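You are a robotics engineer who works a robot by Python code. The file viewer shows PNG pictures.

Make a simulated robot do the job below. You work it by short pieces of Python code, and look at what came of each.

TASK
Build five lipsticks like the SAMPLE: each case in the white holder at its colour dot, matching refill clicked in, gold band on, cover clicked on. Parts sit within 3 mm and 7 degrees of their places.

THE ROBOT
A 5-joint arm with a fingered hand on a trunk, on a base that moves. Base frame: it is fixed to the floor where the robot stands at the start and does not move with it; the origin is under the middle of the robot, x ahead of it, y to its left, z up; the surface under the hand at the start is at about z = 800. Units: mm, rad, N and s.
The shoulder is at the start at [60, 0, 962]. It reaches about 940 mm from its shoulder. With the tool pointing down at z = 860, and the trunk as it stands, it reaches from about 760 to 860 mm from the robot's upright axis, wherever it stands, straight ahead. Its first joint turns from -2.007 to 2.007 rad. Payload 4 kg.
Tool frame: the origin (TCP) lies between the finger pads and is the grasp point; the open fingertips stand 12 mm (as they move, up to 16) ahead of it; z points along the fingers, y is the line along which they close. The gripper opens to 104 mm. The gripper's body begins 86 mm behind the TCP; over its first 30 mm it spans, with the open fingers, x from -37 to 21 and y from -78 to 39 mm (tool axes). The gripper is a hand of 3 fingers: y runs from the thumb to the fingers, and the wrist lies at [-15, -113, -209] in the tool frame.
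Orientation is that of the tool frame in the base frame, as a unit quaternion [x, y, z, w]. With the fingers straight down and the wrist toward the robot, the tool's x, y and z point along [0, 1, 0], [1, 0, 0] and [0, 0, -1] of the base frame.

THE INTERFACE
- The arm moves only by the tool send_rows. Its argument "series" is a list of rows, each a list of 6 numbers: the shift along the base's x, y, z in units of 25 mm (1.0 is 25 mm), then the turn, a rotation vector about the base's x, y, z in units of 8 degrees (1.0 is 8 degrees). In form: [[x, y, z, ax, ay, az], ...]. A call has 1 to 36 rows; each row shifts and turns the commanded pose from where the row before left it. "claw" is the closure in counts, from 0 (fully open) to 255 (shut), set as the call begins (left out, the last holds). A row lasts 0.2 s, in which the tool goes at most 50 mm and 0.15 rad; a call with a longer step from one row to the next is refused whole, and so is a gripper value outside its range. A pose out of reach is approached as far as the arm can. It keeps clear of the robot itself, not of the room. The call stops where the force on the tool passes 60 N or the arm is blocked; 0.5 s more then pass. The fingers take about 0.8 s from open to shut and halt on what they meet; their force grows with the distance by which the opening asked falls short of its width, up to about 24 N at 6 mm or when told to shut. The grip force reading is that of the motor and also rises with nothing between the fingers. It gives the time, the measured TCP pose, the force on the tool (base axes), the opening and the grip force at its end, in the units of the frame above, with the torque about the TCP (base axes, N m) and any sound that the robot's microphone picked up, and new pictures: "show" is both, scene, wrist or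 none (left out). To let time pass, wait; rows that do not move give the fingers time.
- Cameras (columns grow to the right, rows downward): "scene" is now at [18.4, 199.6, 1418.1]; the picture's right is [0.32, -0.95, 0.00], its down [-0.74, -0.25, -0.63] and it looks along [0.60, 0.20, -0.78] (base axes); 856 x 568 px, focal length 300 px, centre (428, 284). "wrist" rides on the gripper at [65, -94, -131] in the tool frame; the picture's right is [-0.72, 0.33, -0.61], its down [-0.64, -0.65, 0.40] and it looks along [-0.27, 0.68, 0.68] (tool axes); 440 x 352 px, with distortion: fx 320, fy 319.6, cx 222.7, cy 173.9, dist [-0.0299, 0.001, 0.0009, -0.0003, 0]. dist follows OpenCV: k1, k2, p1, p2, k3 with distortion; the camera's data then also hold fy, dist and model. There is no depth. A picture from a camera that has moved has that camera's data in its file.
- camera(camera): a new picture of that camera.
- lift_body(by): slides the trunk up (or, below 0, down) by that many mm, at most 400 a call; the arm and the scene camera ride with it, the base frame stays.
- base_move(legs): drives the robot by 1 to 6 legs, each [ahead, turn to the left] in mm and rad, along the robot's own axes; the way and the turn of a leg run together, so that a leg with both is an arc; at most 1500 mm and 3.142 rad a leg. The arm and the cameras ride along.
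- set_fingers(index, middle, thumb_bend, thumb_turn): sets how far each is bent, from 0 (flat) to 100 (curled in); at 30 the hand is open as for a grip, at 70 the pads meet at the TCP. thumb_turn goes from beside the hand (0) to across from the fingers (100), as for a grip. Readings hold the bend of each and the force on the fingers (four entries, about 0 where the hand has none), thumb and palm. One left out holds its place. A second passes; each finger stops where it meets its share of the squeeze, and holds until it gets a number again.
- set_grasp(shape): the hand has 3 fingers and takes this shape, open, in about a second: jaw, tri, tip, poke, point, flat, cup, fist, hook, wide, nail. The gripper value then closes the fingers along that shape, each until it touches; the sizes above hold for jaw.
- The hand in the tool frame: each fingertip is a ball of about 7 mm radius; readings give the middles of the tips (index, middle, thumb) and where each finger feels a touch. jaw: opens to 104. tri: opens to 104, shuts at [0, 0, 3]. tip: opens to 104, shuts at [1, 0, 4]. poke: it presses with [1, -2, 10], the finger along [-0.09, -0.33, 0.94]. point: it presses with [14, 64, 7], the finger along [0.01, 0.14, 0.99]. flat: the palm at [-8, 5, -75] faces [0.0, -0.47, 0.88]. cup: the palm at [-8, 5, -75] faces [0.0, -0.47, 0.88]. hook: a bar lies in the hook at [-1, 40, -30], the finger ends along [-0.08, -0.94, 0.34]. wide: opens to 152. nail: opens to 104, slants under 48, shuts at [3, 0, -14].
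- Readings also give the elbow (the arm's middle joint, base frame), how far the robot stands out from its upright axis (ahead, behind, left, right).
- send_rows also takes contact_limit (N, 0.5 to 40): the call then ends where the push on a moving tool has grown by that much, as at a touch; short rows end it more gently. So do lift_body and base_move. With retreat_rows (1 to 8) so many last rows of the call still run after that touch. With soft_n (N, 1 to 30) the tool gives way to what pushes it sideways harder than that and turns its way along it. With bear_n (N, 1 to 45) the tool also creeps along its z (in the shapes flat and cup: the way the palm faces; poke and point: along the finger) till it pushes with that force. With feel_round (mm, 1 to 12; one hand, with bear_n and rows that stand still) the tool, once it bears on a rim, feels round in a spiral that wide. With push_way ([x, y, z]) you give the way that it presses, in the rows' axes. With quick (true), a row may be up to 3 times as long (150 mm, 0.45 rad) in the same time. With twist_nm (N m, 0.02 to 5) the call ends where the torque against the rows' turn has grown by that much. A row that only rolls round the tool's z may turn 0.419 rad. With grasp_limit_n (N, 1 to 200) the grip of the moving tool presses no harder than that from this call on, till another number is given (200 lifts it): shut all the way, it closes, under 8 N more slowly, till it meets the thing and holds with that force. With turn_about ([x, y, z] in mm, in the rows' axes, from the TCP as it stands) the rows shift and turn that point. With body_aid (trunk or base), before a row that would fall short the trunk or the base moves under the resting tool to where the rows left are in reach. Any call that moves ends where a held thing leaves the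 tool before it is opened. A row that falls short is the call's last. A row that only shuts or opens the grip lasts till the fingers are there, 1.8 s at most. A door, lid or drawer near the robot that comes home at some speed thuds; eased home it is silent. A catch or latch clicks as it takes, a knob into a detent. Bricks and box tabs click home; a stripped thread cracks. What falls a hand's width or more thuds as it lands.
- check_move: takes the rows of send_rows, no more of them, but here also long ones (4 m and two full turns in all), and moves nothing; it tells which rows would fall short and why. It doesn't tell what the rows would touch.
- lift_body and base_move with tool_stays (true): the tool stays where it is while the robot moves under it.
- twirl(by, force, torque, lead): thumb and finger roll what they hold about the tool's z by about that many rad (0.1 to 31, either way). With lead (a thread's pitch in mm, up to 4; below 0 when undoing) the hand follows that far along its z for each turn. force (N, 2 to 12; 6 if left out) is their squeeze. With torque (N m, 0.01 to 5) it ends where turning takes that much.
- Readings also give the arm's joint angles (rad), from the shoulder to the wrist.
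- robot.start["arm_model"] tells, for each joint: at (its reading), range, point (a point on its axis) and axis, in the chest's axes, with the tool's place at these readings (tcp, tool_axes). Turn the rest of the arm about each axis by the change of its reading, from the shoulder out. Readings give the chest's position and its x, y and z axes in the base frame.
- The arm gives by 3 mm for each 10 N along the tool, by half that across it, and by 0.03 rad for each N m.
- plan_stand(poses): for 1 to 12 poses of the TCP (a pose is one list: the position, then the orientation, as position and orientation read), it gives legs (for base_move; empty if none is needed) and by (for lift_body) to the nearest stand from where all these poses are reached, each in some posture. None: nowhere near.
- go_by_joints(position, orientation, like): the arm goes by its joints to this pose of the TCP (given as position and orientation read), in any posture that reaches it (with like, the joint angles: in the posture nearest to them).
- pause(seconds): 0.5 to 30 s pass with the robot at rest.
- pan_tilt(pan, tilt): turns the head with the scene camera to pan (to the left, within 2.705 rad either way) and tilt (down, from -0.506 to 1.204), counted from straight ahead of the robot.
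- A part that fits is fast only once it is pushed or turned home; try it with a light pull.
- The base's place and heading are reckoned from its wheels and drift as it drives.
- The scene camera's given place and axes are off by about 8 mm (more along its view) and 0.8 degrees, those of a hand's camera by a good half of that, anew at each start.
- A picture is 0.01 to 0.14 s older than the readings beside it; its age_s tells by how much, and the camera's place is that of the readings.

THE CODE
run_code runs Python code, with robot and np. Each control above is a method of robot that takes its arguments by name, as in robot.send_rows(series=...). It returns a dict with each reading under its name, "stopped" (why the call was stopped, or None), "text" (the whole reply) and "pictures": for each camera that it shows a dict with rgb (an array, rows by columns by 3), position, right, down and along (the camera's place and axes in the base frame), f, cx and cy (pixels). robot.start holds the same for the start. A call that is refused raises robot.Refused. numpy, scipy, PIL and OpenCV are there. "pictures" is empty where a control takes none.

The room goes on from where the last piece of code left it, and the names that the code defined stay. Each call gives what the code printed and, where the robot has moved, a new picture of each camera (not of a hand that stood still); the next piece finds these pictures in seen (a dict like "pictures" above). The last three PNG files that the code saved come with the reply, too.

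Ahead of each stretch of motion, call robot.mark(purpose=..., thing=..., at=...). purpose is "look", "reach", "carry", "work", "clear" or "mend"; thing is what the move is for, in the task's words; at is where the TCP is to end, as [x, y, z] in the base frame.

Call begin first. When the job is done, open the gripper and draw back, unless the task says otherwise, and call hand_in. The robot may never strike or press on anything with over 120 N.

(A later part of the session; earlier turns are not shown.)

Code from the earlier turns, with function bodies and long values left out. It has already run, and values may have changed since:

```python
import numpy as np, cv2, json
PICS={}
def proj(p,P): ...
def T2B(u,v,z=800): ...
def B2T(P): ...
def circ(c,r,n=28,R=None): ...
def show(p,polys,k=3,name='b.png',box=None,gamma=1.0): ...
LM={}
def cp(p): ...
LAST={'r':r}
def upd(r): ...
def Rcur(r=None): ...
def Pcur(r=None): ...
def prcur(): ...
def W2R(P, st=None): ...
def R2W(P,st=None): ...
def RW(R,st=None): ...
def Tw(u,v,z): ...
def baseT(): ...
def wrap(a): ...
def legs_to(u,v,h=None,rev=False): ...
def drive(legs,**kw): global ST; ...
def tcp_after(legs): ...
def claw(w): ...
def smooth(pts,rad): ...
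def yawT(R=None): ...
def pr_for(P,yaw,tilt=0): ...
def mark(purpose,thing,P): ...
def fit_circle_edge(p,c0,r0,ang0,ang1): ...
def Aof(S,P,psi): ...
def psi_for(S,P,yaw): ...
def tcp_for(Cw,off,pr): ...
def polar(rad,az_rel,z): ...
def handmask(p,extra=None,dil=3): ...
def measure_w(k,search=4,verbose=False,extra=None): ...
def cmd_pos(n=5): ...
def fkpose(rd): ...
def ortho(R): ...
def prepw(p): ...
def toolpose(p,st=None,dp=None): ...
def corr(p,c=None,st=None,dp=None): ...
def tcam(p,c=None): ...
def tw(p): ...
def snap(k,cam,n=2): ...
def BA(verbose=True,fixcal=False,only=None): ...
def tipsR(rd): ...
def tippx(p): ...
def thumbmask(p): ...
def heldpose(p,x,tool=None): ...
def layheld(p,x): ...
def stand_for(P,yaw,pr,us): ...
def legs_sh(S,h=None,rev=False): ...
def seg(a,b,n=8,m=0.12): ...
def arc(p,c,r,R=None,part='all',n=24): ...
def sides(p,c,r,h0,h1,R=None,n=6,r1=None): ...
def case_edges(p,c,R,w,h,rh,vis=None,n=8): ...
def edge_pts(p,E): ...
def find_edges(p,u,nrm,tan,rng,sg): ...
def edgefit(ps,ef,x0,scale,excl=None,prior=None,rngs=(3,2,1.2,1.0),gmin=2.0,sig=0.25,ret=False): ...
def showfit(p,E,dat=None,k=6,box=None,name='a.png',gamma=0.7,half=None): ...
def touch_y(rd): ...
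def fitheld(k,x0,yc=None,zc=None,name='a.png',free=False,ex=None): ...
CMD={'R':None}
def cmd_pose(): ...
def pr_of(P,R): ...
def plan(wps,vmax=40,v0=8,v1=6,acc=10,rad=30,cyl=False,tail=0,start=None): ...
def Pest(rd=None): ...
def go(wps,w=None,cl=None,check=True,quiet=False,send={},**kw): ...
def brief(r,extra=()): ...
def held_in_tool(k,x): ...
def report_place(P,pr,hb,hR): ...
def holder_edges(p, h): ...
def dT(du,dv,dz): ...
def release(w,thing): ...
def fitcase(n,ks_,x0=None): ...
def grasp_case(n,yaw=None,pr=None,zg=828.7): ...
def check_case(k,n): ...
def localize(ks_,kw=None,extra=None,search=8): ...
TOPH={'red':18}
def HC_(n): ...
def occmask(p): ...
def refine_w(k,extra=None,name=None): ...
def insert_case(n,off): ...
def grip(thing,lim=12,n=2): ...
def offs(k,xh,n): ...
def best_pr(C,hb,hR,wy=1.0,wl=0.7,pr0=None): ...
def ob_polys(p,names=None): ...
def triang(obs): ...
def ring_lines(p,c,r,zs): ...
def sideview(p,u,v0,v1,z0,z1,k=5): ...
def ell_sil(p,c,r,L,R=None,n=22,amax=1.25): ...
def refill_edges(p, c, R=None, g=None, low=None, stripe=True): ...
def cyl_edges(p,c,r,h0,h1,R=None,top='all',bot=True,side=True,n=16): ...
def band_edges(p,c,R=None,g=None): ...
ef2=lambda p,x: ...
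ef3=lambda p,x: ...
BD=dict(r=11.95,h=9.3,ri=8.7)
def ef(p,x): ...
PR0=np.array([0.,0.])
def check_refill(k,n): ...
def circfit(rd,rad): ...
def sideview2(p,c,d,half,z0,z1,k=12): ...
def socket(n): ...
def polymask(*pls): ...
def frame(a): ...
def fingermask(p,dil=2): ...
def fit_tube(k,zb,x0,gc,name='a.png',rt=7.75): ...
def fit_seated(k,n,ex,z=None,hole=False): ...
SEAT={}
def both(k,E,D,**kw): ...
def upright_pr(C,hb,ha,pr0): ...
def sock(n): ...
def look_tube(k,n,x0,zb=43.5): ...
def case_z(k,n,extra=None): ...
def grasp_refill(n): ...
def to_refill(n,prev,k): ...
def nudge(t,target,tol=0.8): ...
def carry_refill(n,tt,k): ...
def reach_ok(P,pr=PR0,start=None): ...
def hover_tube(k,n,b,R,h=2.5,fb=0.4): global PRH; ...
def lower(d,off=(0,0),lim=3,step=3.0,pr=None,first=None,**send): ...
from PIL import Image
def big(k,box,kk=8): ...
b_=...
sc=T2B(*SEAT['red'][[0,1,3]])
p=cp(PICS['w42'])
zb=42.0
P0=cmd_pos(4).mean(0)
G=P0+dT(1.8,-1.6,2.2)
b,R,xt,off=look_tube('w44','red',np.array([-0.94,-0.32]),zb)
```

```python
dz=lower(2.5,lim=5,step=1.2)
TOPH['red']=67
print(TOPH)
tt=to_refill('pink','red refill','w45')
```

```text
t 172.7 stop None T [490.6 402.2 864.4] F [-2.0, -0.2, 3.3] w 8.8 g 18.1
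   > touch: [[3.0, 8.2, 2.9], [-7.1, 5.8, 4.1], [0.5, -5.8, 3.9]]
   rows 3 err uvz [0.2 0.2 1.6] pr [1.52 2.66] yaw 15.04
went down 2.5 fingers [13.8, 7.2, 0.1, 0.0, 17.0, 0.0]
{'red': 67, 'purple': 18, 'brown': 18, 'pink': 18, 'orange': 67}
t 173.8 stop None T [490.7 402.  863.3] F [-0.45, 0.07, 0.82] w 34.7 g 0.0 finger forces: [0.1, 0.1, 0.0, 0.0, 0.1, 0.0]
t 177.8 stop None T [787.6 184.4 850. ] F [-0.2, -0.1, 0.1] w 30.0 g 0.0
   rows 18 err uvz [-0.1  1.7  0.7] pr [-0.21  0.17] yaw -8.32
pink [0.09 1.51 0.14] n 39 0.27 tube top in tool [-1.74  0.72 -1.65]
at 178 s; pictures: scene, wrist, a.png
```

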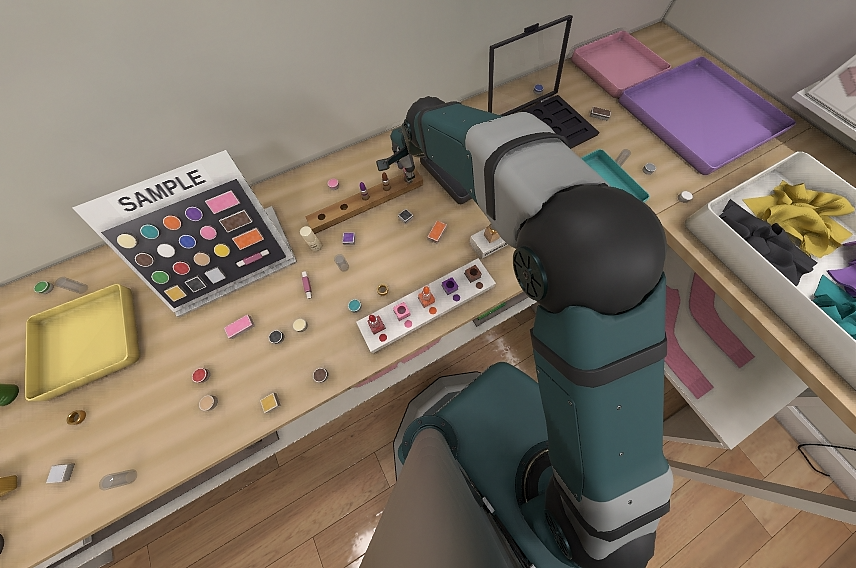

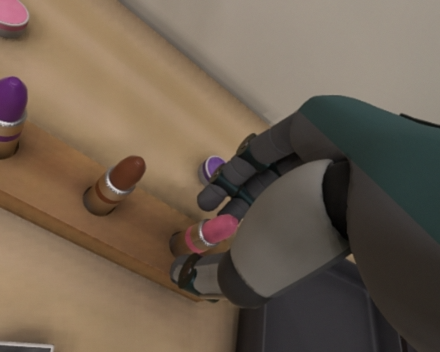

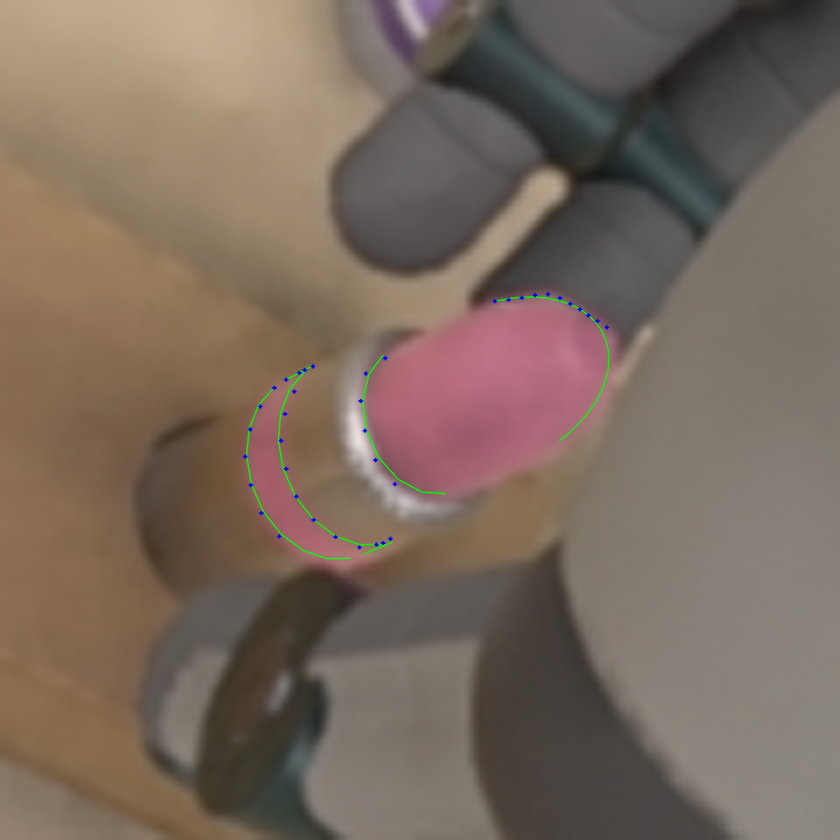

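```python
RL=44.3
zb,(b,R,xt,off)=carry_refill('pink',tt,'w46')
```

```text
t 179.5 stop None T [787.8 184.6 849.8] F [0.13, 0.05, 0.2] w 8.6 g 14.0 finger forces: [7.7, 4.7, 0.1, 0.1, 10.4, 0.0] fingertips: [[5.9, 10.2, 4.6], [-10.7, 12.4, 3.9], [0.8, -12.0, 1.9]]
   > touch: [[3.2, 4.4, 3.7], [-8.1, 7.3, 3.6], [-2.1, -6.6, 3.5]]
grip centre [-3.7  0.9]
t 183.5 stop None T [489.9 349.7 886. ] F [-0.1, -0.3, -0.3] w 8.6 g 17.9
   > touch: [[2.5, 5.9, 4.7], [-9.7, 8.0, 3.2], [-2.1, -7.1, 3.0]]
   rows 18 err uvz [ 0.  -0.4 -0.8] pr [-0.34  0.27] yaw 9.84
[11.6, 8.1, 0.0, 0.1, 14.3, 0.0] [-4.3  1.3]
dp [ 0.44 -0.13 -0.3  -0.01 -0.01  0.01] n 79 med 0.06
tube bottom in tool [-4.34 -0.43  7.97] n 26 0.08 lean u,v [2.8  0.42]
pink case off pocket [ 0.5  -0.39] yaw 1.0 z 839.01 n 33 0.16
bottom - socket [-1.18 -1.68  4.09]
at 184 s; pictures: scene, wrist, a.png
```

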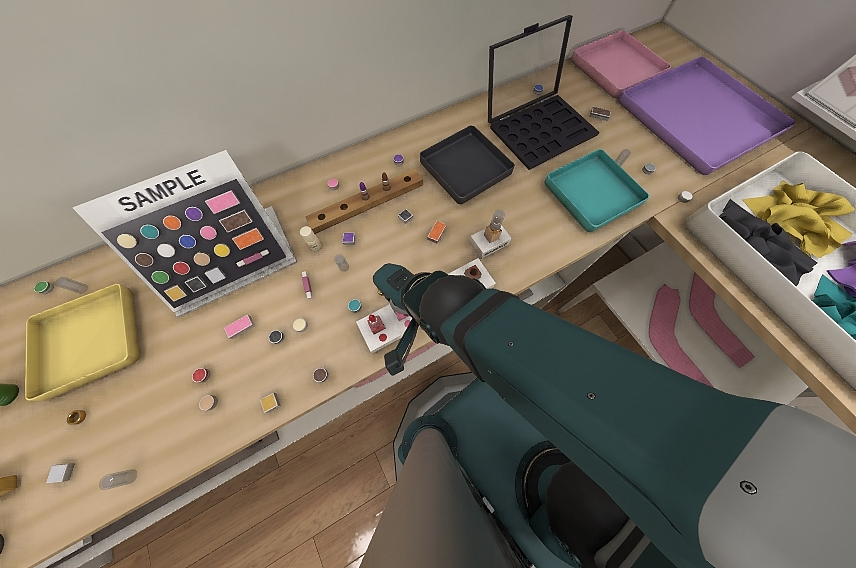

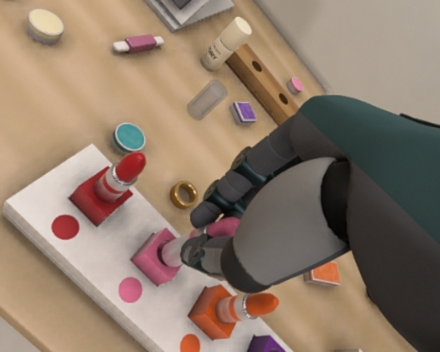

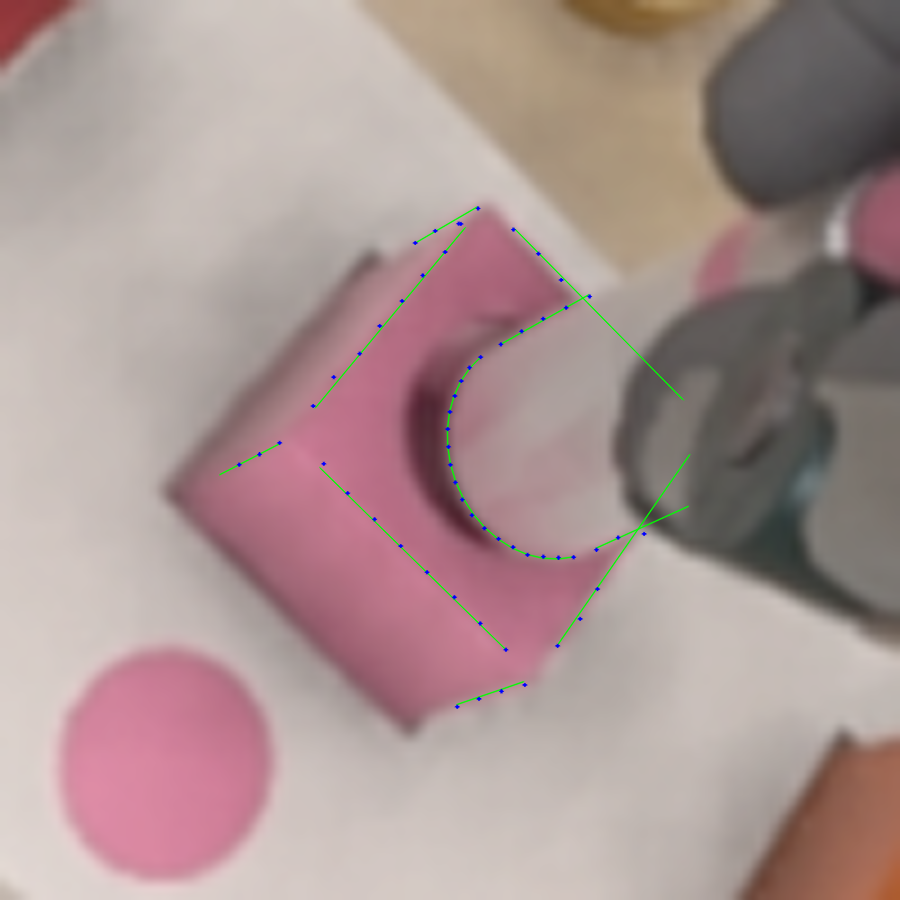

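```python
Rm=frame(R[:,2]*0.65+np.array([0,0,1])*0.35)
r=hover_tube('w46','pink',b,Rm,h=1.5,fb=1.0)
b,R,xt,off=look_tube('w47','pink',xt[:2],zb)
```

```text
pr [1.25 0.24] bias [ 0.51 -0.85 -0.49]
t 184.5 stop None T [490.3 351.6 884. ] F [0.0, -0.5, -0.2] w 8.5 g 18.0
   > touch: [[1.4, 5.1, 4.0], [-8.4, 7.5, 3.2], [-2.3, -7.0, 3.2]]
   rows 3 err uvz [ 0.5 -0.3  0.3] pr [1.05 0.27] yaw 10.05
dp [-0.12  0.46 -0.45  0.01  0.03 -0.06] n 76 med 0.07
tube bottom in tool [-3.65 -2.12  8.14] n 26 0.23 lean u,v [ 2.97 -1.5 ]
pink case off pocket [ 0.69 -0.44] yaw 0.7 z 838.98 n 34 0.17
bottom - socket [-1.89  1.19  1.97]
at 184 s; pictures: scene, wrist, a.png
```

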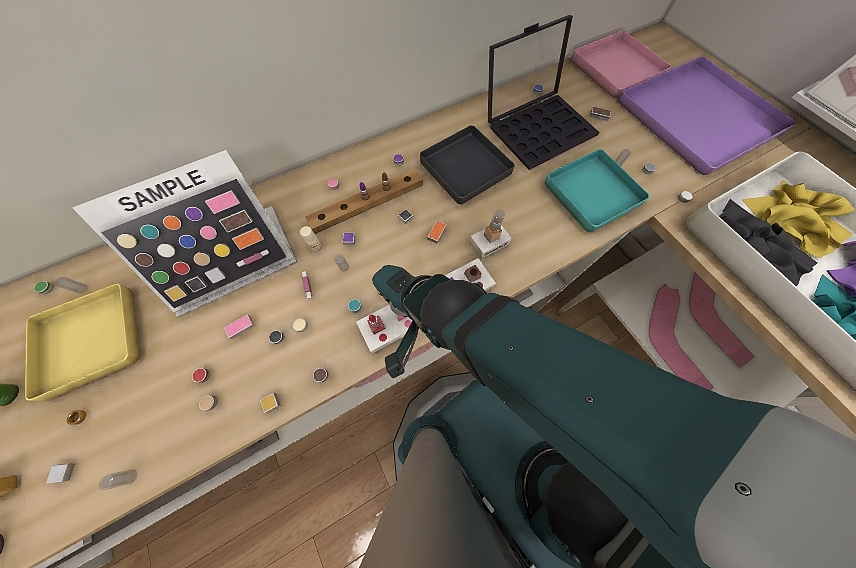

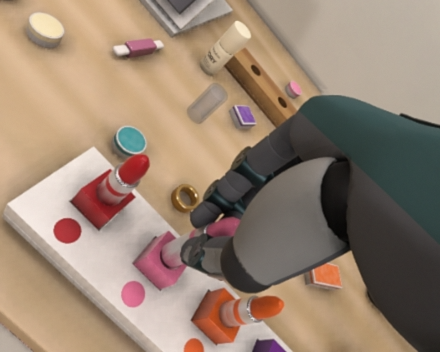

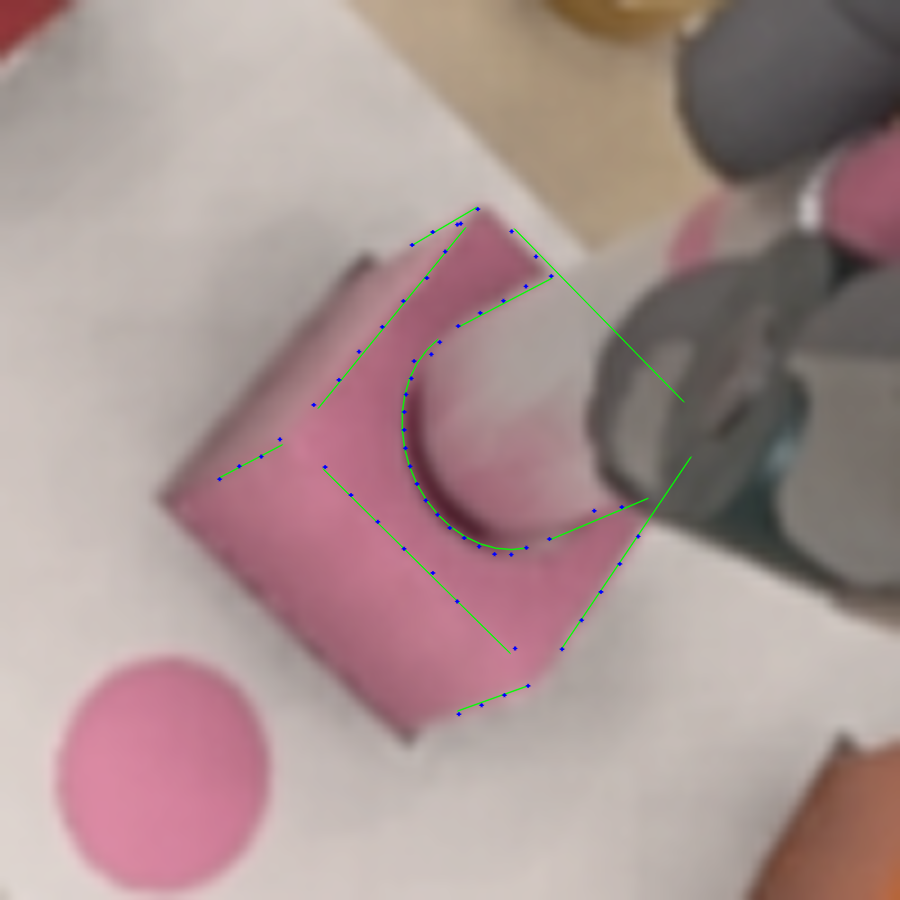

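```python
Pt,Rt=tw(PICS['w47']); b=Pt+Rt@np.array([-4.34,-0.43,zb]); off=B2T(b)-SEAT['pink'][[0,1,3]]; print(off.round(2))
p=cp(PICS['w47']); sc=T2B(*SEAT['pink'][[0,1,3]])
im=show(p,[proj(p,circ(sc,8.15)),proj(p,circ(b,7.97))],k=10,box=(125,205,225,295),name='a.png',gamma=0.7)
```

```text
[-0.11  0.8   1.99]
at 184 s; pictures: a.png
```

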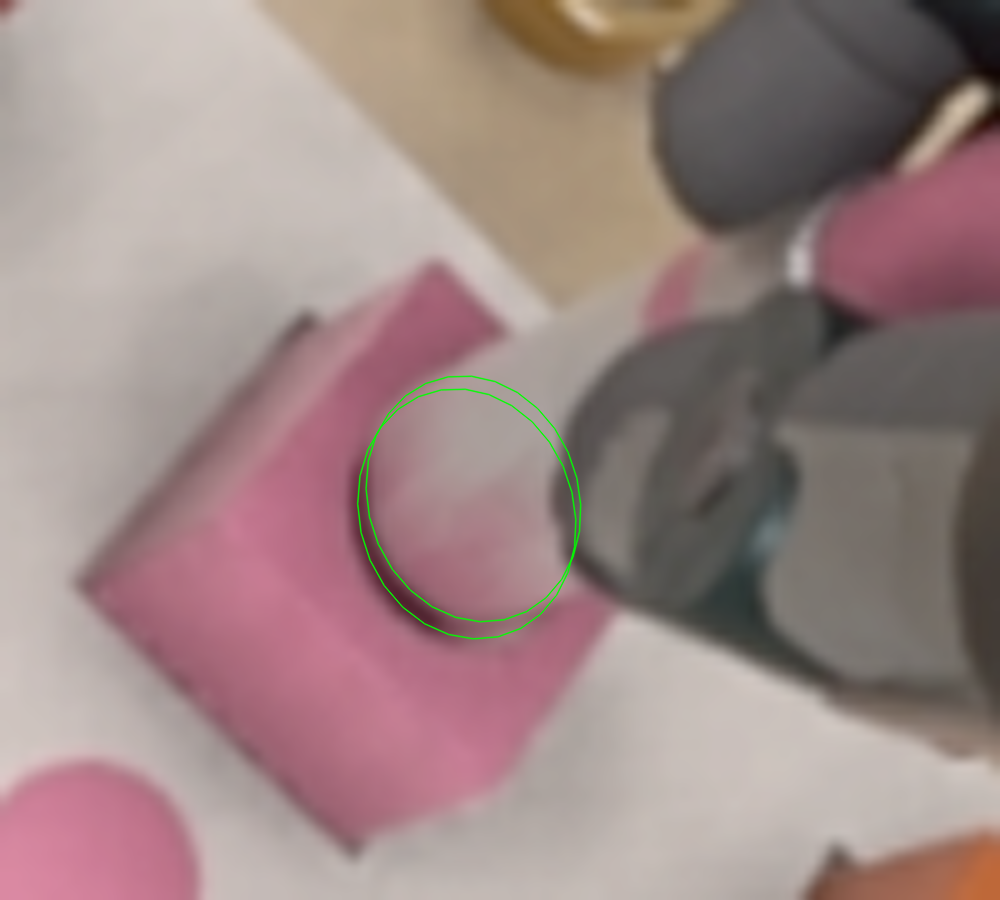

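```python
mark('work','pink refill',Pcur()-[0,0,19])
dz=lower(off[2]+20,off[:2],lim=6,first=1.0)
```

```text
t 186.5 stop None T [490.2 351.3 864.8] F [-0.1, 0.9, 3.5] w 8.7 g 18.2
   > touch: [[1.8, 6.0, 3.1], [-9.2, 7.7, 3.0], [-2.2, -6.8, 3.4]]
   > heard: snap
   rows 9 err uvz [0.4 0.2 3.1] pr [1.41 0.17] yaw 10.05
went down 21.5 fingers [12.0, 8.8, 0.1, 0.0, 15.0, 0.0]
at 187 s; pictures: scene, wrist
```

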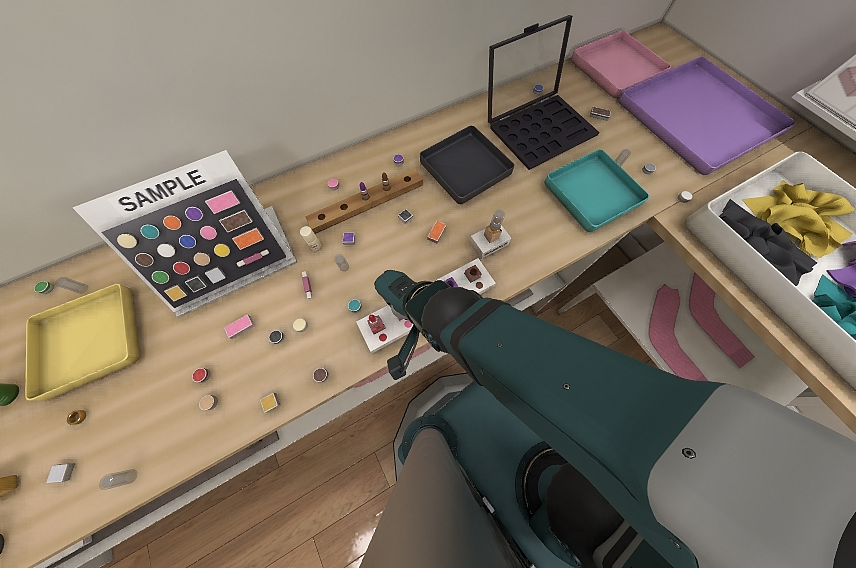

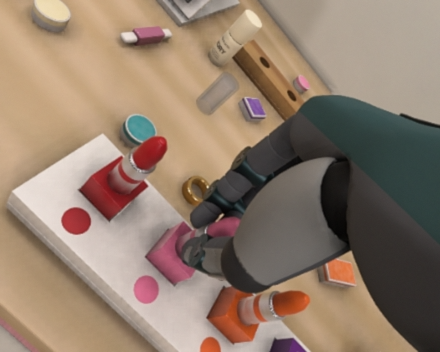

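```python
TOPH['pink']=67
tt=to_refill('purple','pink refill','w48')
```

```text
t 187.8 stop None T [489.9 351.5 862.5] F [-0.11, 0.55, 1.52] w 35.7 g 0.1 finger forces: [0.0, 0.1, 0.1, 0.1, 0.1, 0.1]
t 191.4 stop None T [785.6 296.2 849. ] F [0.3, 0.6, 0.3] w 30.1 g 0.1
   rows 16 err uvz [-0.9  1.4 -0.3] pr [-0.05  0.05] yaw 1.22
purple [0.1  0.95 0.65] n 47 0.31 tube top in tool [-1.82  1.19 -3.15]
at 191 s; pictures: scene, wrist, a.png
```

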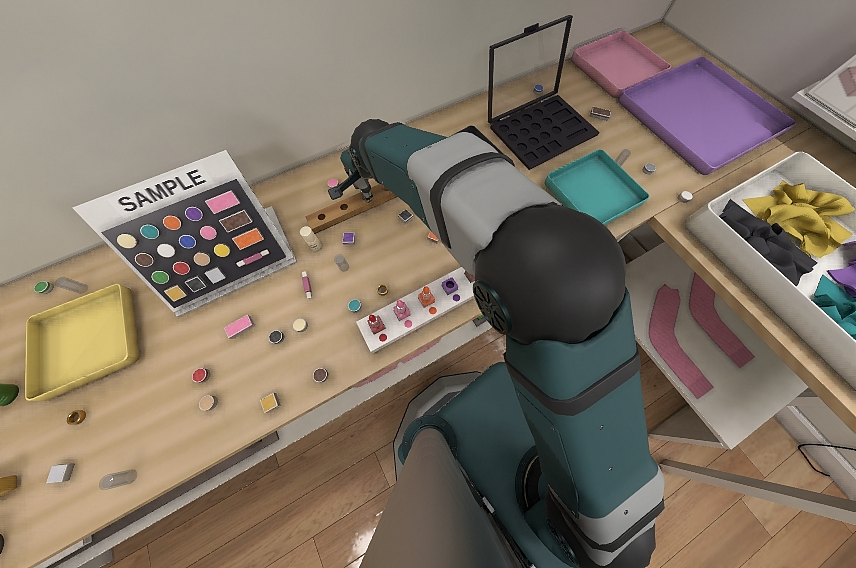

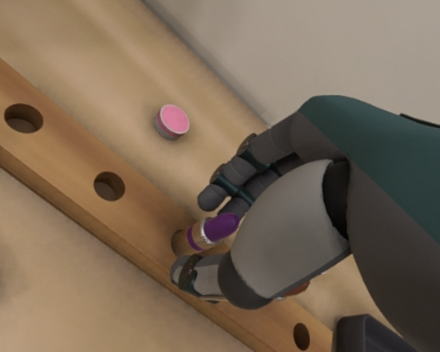

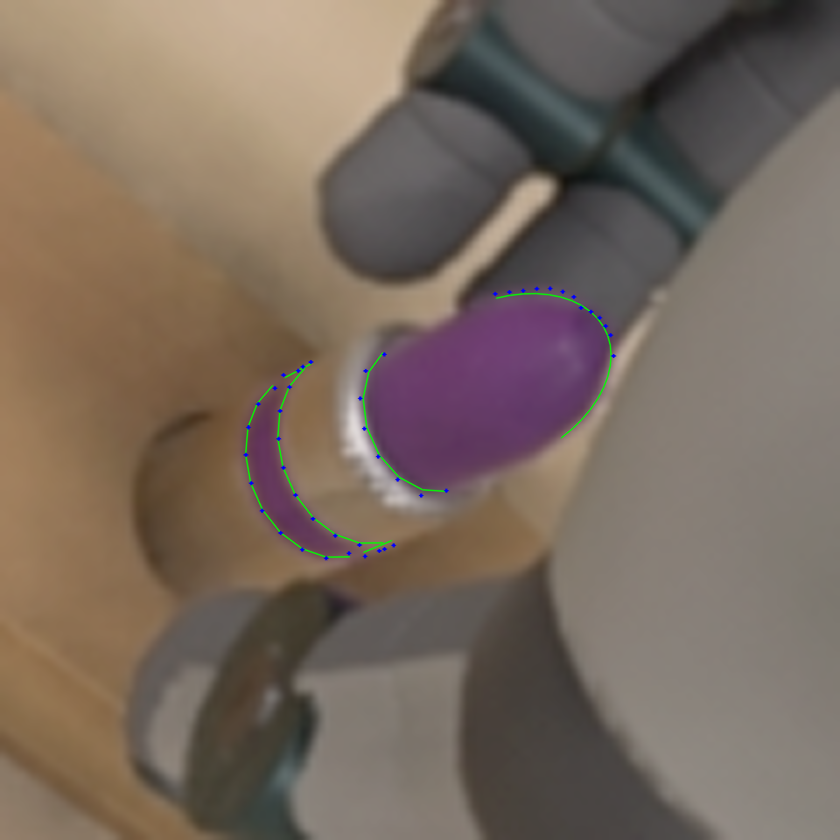

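```python
tt[2]=-2.6
def carry_refill(n,tt,k):
    r=grip(n+' refill',18,3); gc,e=circfit(r,7.8); print('grip centre',gc.round(1))
    assert len(r['touch'])==3 and min(r['finger forces'][:2])>0.3
    zb=tt[2]+RL; hb=np.array([gc[0]-0.3,gc[1]-1.4,zb]); pr=np.radians([1.2,0.2])
    G=tcp_for(sock(n)+[0,0,4],hb,pr)+dT(0,0.3,0)
    mark('carry',n+' refill',G-[0,0,21])
    r=go([(CMD['P']+[0,0,62],PR0),(G+[0,0,30],pr),(G,pr)],rad=[28,14],v0=4,acc=6,vmax=36,v1=2)
    gc,e=circfit(r,7.8); print(r['finger forces'],gc.round(1))
    return zb,look_tube(k,n,gc+[0,-1.4],zb)
print(np.degrees(PR0))
zb,(b,R,xt,off)=carry_refill('purple',tt,'w49')
```

```text
[0. 0.]
t 193.0 stop None T [785.6 296.2 848.9] F [-0.08, 0.13, -0.07] w 9.0 g 12.2 finger forces: [6.5, 4.8, 0.1, 0.0, 10.7, 0.1] fingertips: [[4.9, 12.1, 4.1], [-12.2, 10.6, 3.7], [0.5, -10.9, 3.8]]
   > touch: [[2.3, 7.7, 3.7], [-7.5, 7.0, 3.6], [-0.7, -6.1, 3.3]]
grip centre [-2.2  1.4]
t 196.7 stop None T [490.  238.8 884.9] F [0.7, 0.3, -0.3] w 8.0 g 18.0
   > touch: [[4.3, 8.0, 2.4], [-8.3, 7.6, 4.5], [-1.7, -6.3, 3.1]]
   rows 17 err uvz [-0.6  0.1  0.1] pr [1.01 0.29] yaw -6.63
[10.9, 7.4, 0.1, 0.0, 15.2, 0.1] [-1.8  2.3]
dp [ 0.44 -0.43 -0.2  -0.05 -0.02  0.03] n 80 med 0.08
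tube bottom in tool [-1.98 -0.24  8.09] n 24 0.08 lean u,v [ 2.74 -0.25]
purple case off pocket [-0.15  0.62] yaw -0.4 z 838.9 n 34 0.13
bottom - socket [-1.09  0.72  4.11]
at 197 s; pictures: scene, wrist, a.png
```

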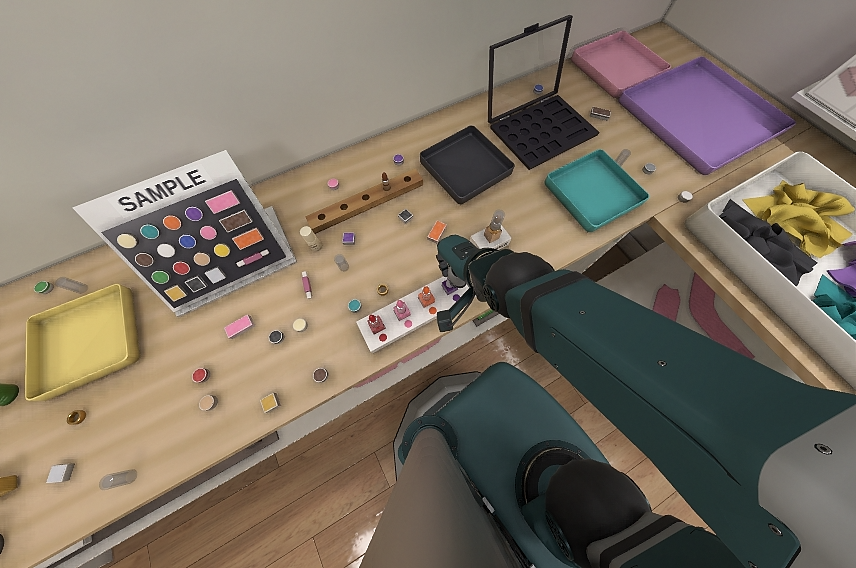

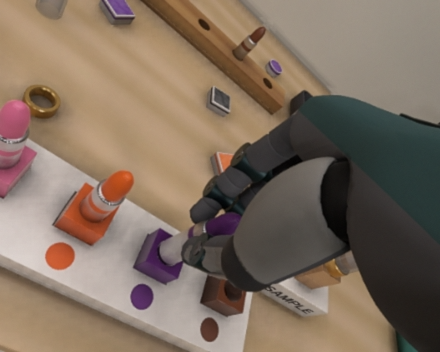

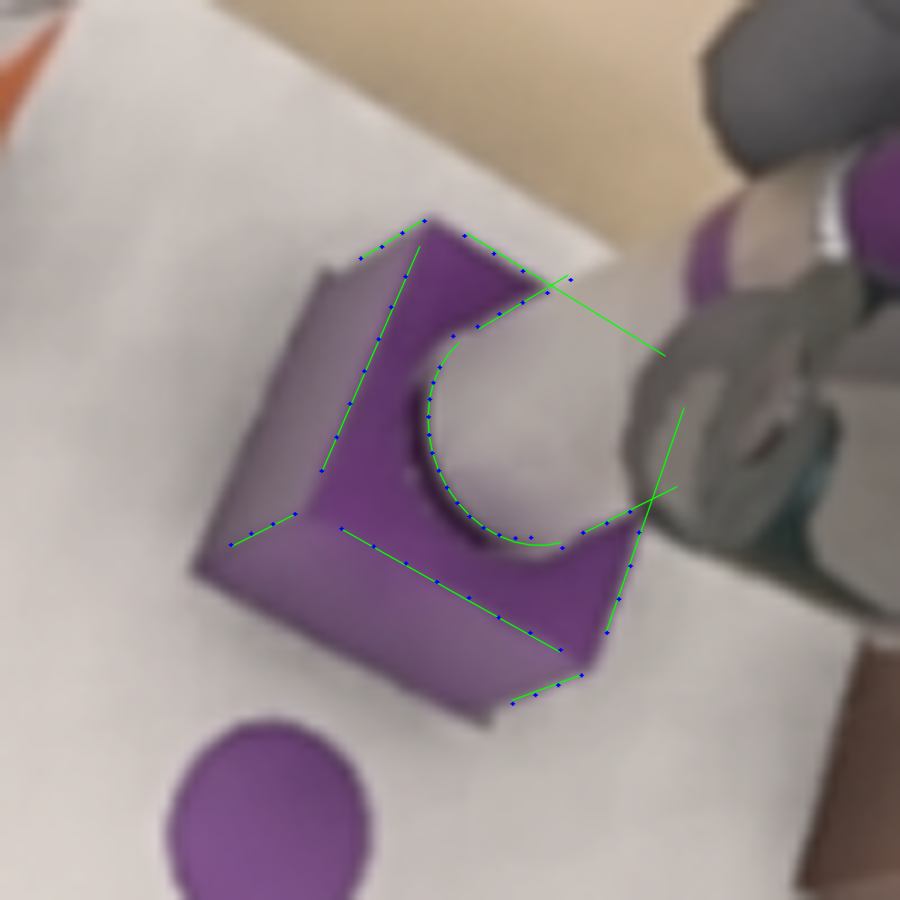

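```python
mark('work','purple refill',Pcur()-[0,0,21])
dz=lower(off[2]+20,off[:2],lim=6,first=2.0)
```

```text
t 199.4 stop stopped in row 10: the force on the tool changed by as much as was asked; the commanded pose now lies on the row's line, as far along as the tool got T [492.  238.3 863.6] F [-0.8, 0.1, 2.2] w 8.2 g 18.4
   > touch: [[3.6, 8.3, 2.7], [-7.0, 7.7, 4.9], [-0.1, -5.6, 3.0]]
   > heard: snap
   > stopped in row 10: the force on the tool changed by as much as was asked; the commanded pose now lies on the row's line, as far along as the tool got
   rows 10 err uvz [-0.3  0.5  3.1] pr [1.12 0.11] yaw -6.63
went down 20.7 fingers [11.9, 9.1, 0.0, 0.1, 16.2, 0.0]
at 199 s; pictures: scene, wrist
```

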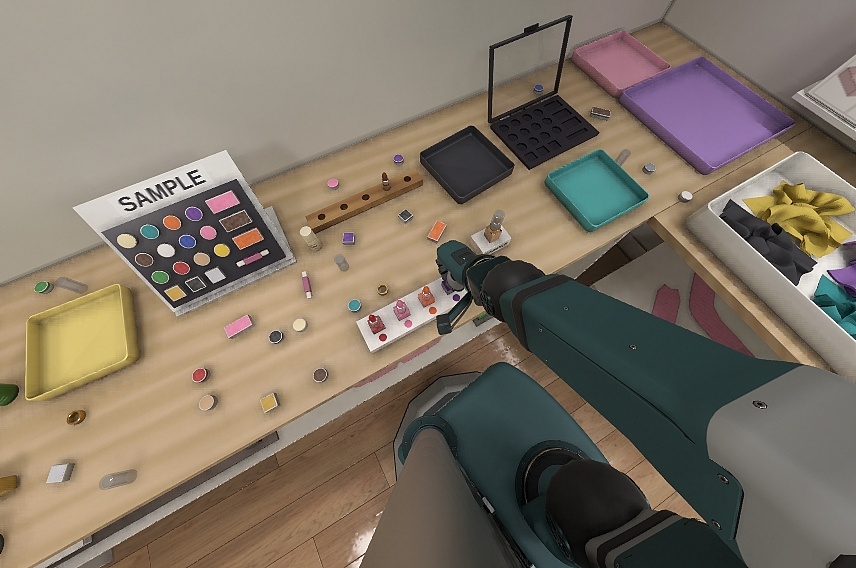

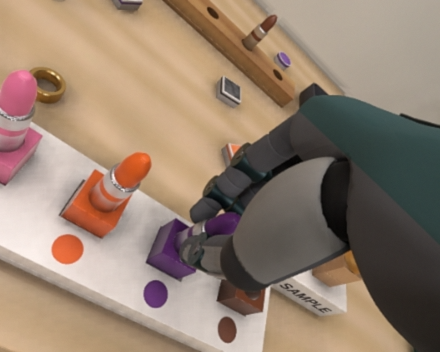

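```python
TOPH['purple']=67
p=cp(PICS['w49']); SEAT['brown']=fit_seated('w49','brown',fingermask(p)|handmask(PICS['w49']))[0]; print(SEAT['brown'])
tt=to_refill('brown','purple refill','w50')
```

```text
brown case off pocket [ 0.22 -1.07] yaw 0.9 z 838.92 n 16 0.14
[492.3667922  178.00285857   0.88838681 838.91895806]
t 200.7 stop None T [491.6 238.4 863.2] F [-0.06, -0.13, 1.05] w 33.7 g 0.0 finger forces: [0.0, 0.0, 0.1, 0.0, 0.0, 0.1]
t 204.1 stop None T [788.8 238.1 850. ] F [-0.1, 0.9, 0.6] w 31.6 g 0.1
   rows 16 err uvz [ 1.6 -0.6  0.7] pr [0.05 0.13] yaw -3.76
brown [-0.4   0.2   0.13] n 31 0.27 tube top in tool [-0.93 -1.82 -1.6 ]
at 204 s; pictures: scene, wrist, a.png
```

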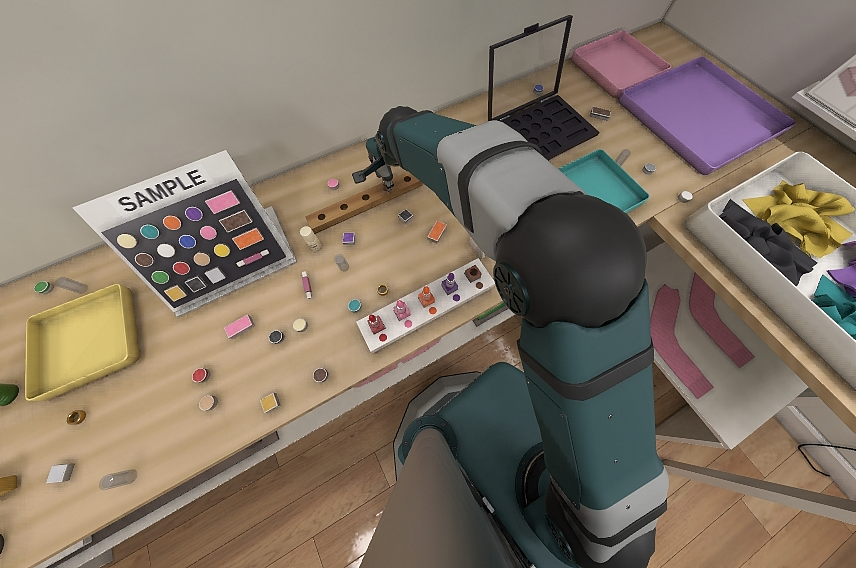

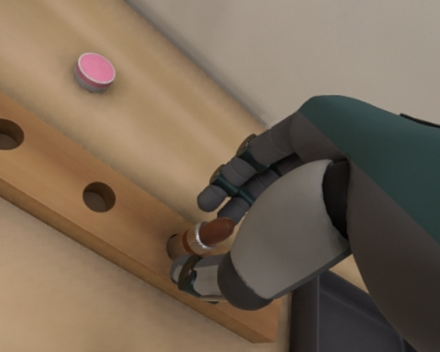

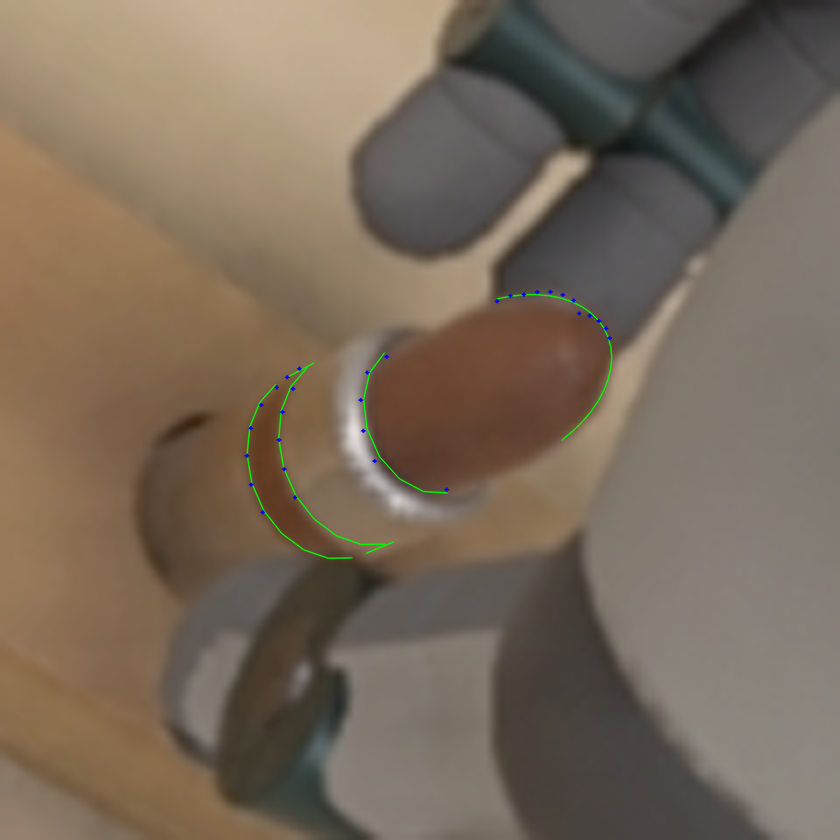

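```python
nudge(tt,(-1.0,0.5))
zb,(b,R,xt,off)=carry_refill('brown',tt,'w51')
```

```text
nudged [ 0.1 -2.3  0. ]
t 206.8 stop None T [785.2 239.6 849.1] F [0.24, 0.27, 0.01] w 8.1 g 12.6 finger forces: [6.6, 4.5, 0.0, 0.0, 10.1, 0.1] fingertips: [[6.1, 8.1, 3.6], [-11.9, 9.3, 4.4], [0.2, -14.9, 1.7]]
   > touch: [[2.3, 4.9, 4.6], [-9.3, 4.7, 4.0], [-0.7, -8.4, 1.8]]
grip centre [-3.3 -0.7]
t 210.6 stop None T [494.2 181.7 885.7] F [-1.1, 1.2, 0.5] w 8.8 g 12.9
   > touch: [[2.3, 4.3, 4.0], [-7.4, 5.9, 4.1], [-0.6, -7.8, 2.1]]
   rows 17 err uvz [-0.3  0.3 -0.1] pr [1.05 0.53] yaw -15.12
[7.8, 8.2, 0.0, 0.0, 10.2, 0.0] [-3.6 -0.8]
dp [ 0.32 -0.57 -0.78 -0.04 -0.    0.05] n 66 med 0.08
tube bottom in tool [-3.89  1.06  7.98] n 23 0.12 lean u,v [-3.56  1.09]
brown case off pocket [-0.22 -0.05] yaw 1.6 z 838.86 n 34 0.13
bottom - socket [ 3.11 -2.04  3.25]
at 211 s; pictures: scene, wrist, a.png
```

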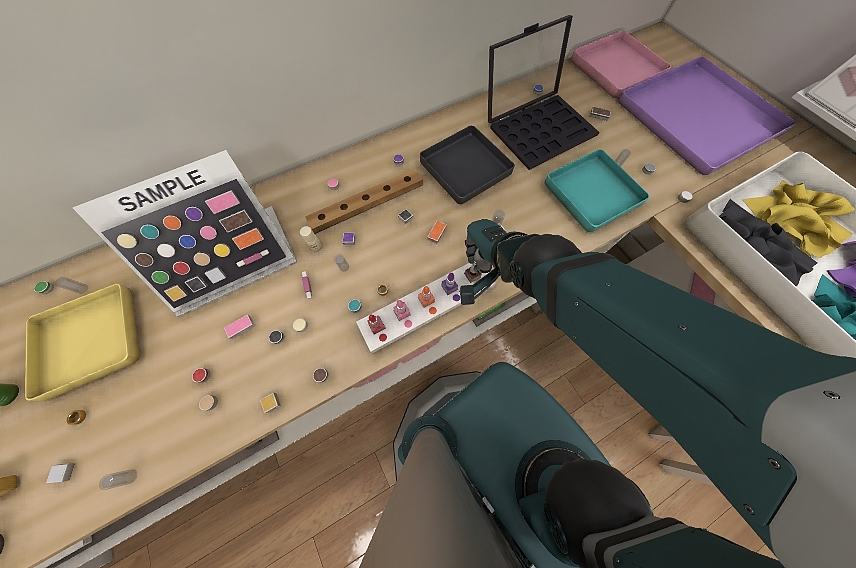

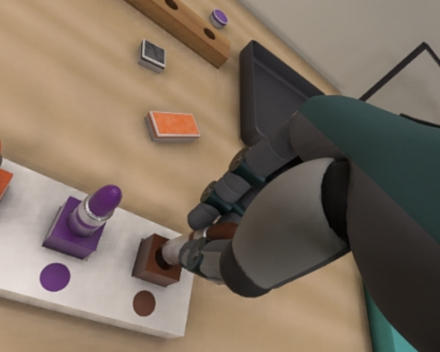

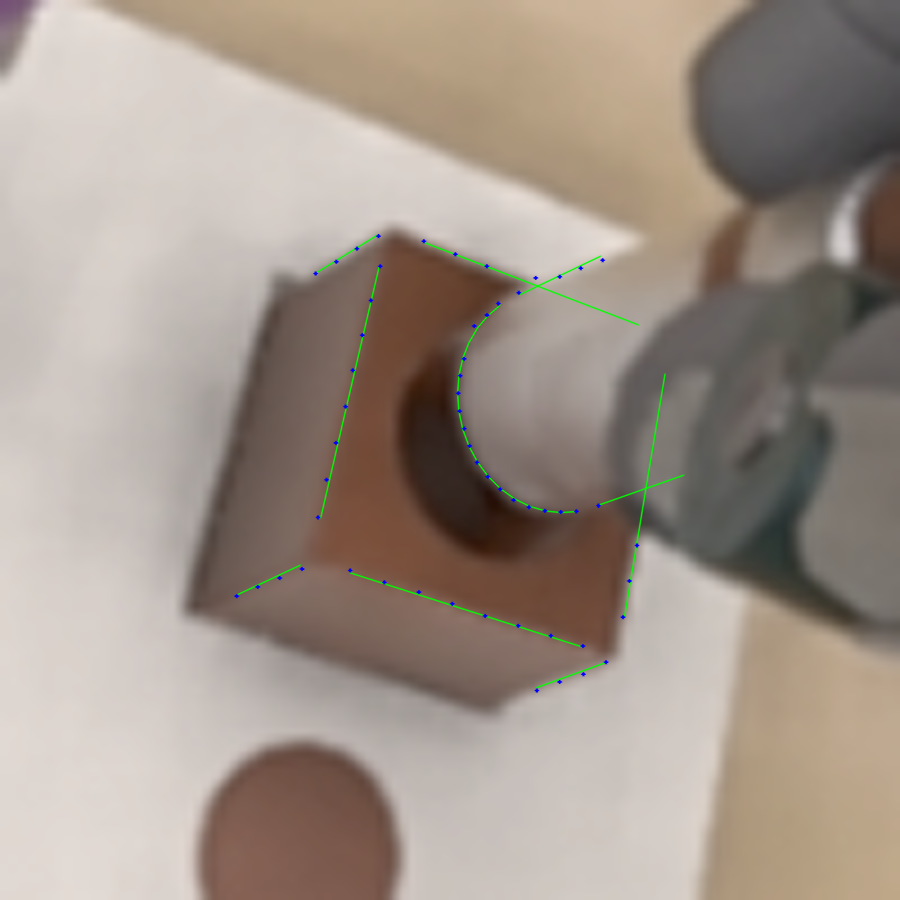

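```python
xt0=xt.copy()
Rm=frame(R[:,2]+dT(-np.radians(1.0),0,0))
r=hover_tube('w51','brown',b,Rm,h=2.6,fb=1.0)
b,R,xt,off=look_tube('w52','brown',xt[:2],zb)
Pt,Rt=tw(PICS['w52']); b0=Pt+Rt@np.array([*xt0[:2],zb]); off0=B2T(b0)-SEAT['brown'][[0,1,3]]; print(off0.round(2))
```

```text
pr [-2.9   0.24] bias [-0.25 -0.59 -1.22]
t 212.2 stop None T [493.1 182.6 884.9] F [0.0, -1.1, 0.2] w 8.9 g 12.6
   > touch: [[2.4, 5.3, 4.1], [-7.8, 6.4, 4.2], [-1.1, -7.4, 1.7]]
   rows 6 err uvz [-1.1 -0.5 -0.8] pr [-2.76  0.45] yaw -14.96
dp [ 0.6  -0.2  -0.67 -0.02 -0.01  0.01] n 64 med 0.11
tube bottom in tool [-3.97  1.1   8.01] n 25 0.11 lean u,v [1.27 0.39]
brown case off pocket [-0.36  0.07] yaw 1.3 z 838.97 n 34 0.13
bottom - socket [-0.32 -0.8   2.43]
[-0.33 -0.71  2.43]
at 212 s; pictures: scene, wrist, a.png
```

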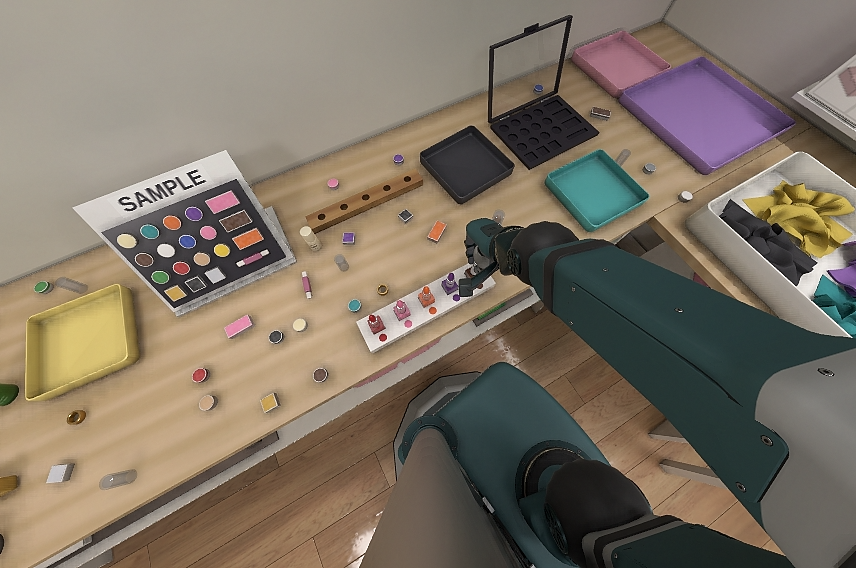

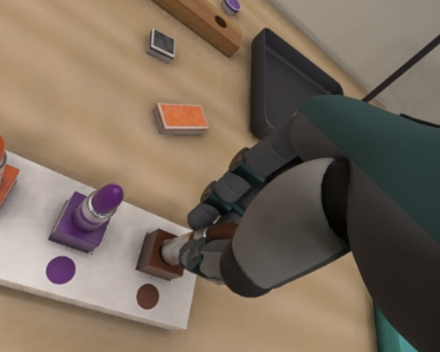

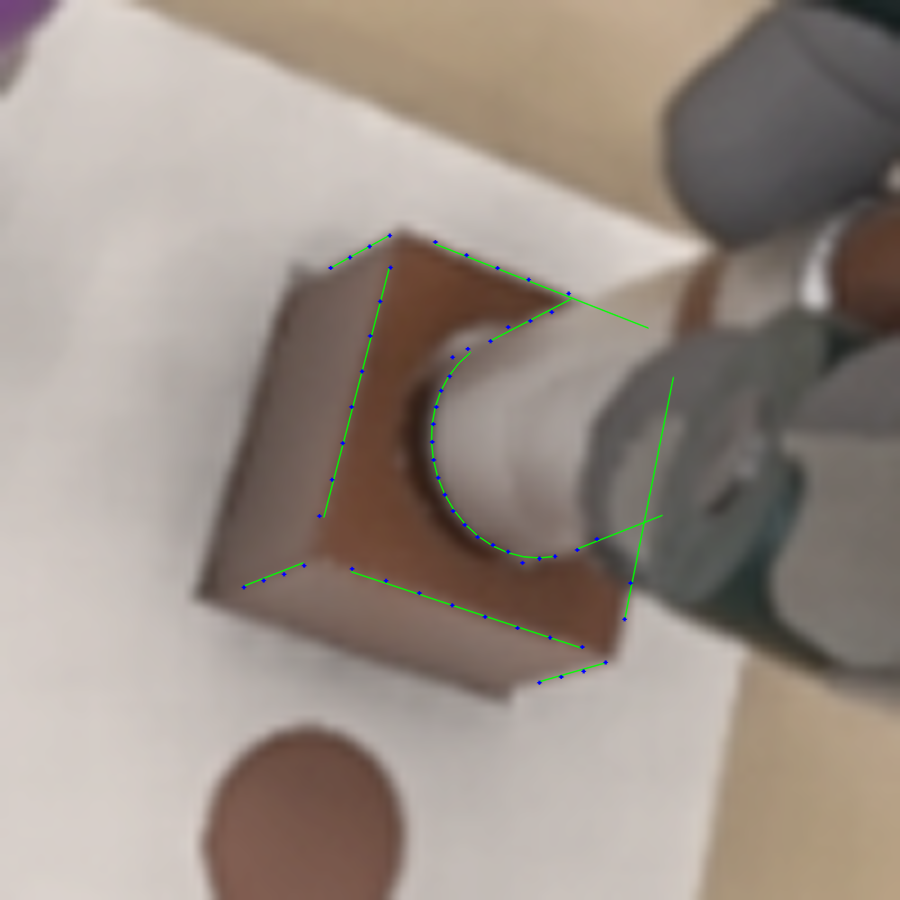

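```python
mark('work','brown refill',Pcur()-[0,0,20])
dz=lower(off[2]+20,off[:2],lim=6,first=1.2)
```

```text
t 214.5 stop None T [494.8 183.7 863.4] F [-0.2, 1.3, 3.0] w 9.2 g 18.2
   > touch: [[1.9, 4.2, 4.0], [-8.1, 6.4, 3.5], [-0.8, -7.2, 1.6]]
   > heard: snap
   rows 9 err uvz [ 0.3 -0.1  0.5] pr [-2.63  0.66] yaw -14.95
went down 22.3 fingers [9.0, 8.7, 0.0, 0.0, 13.1, 0.1]
at 215 s; pictures: scene, wrist
```

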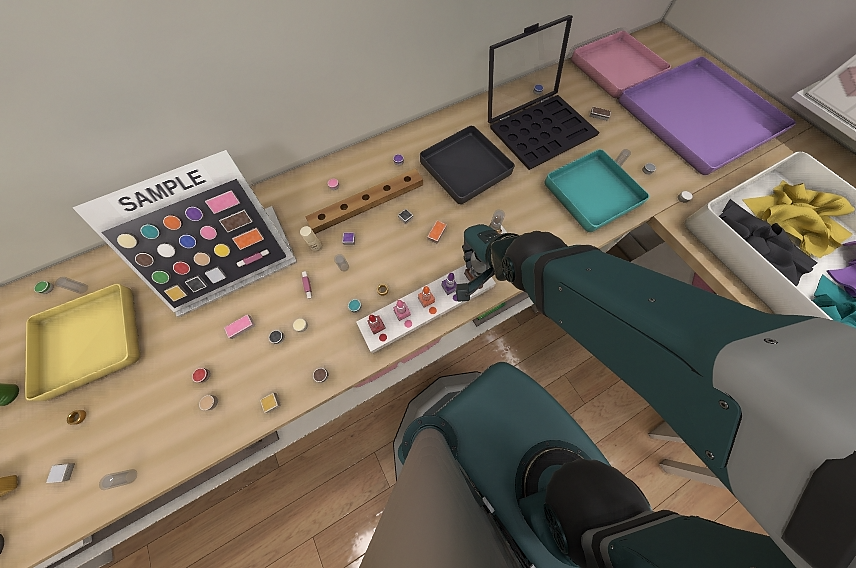

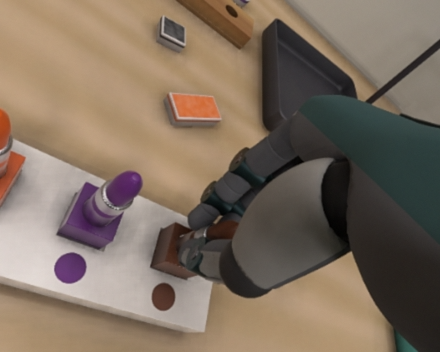

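```python
TOPH['brown']=67
print(BD)
ims=[]
for k in ['w46','w47','w49']:
    p=cp(PICS[k]); c=proj(p,T2B(561.5,359.6,805)[None])[0]; print(k,c)
    x0=int(max(0,c[0]-30)); y0=int(c[1]-30)
    ims.append(show(p,[],k=9,box=(x0,y0,x0+60,y0+60),name=None,gamma=0.8))
Image.fromarray(np.hstack(ims)).save('a.png')
print([k for k in LM])
```

```text
{'r': 11.95, 'h': 9.3, 'ri': 8.7}
w46 [183.98140734 194.50641607]
w47 [185.06864878 198.03419906]
w49 [ 41.29332174 100.87082673]
['P_pink', 'P_purple', 'P_teal', 'P_cream', 'P_brown', 'P_black', 'P_red', 'P_tan', 'P_blue', 'P_gray', 'P_white', 'P_green', 'P_orange', 'D_red', 'H_red', 'D_pink', 'H_pink', 'D_orange', 'H_orange', 'D_purple', 'H_purple', 'D_brown', 'H_brown', 'S_red', 'S_purple', 'S_brown', 'S_pink', 'S_orange']
at 215 s; pictures: a.png
```

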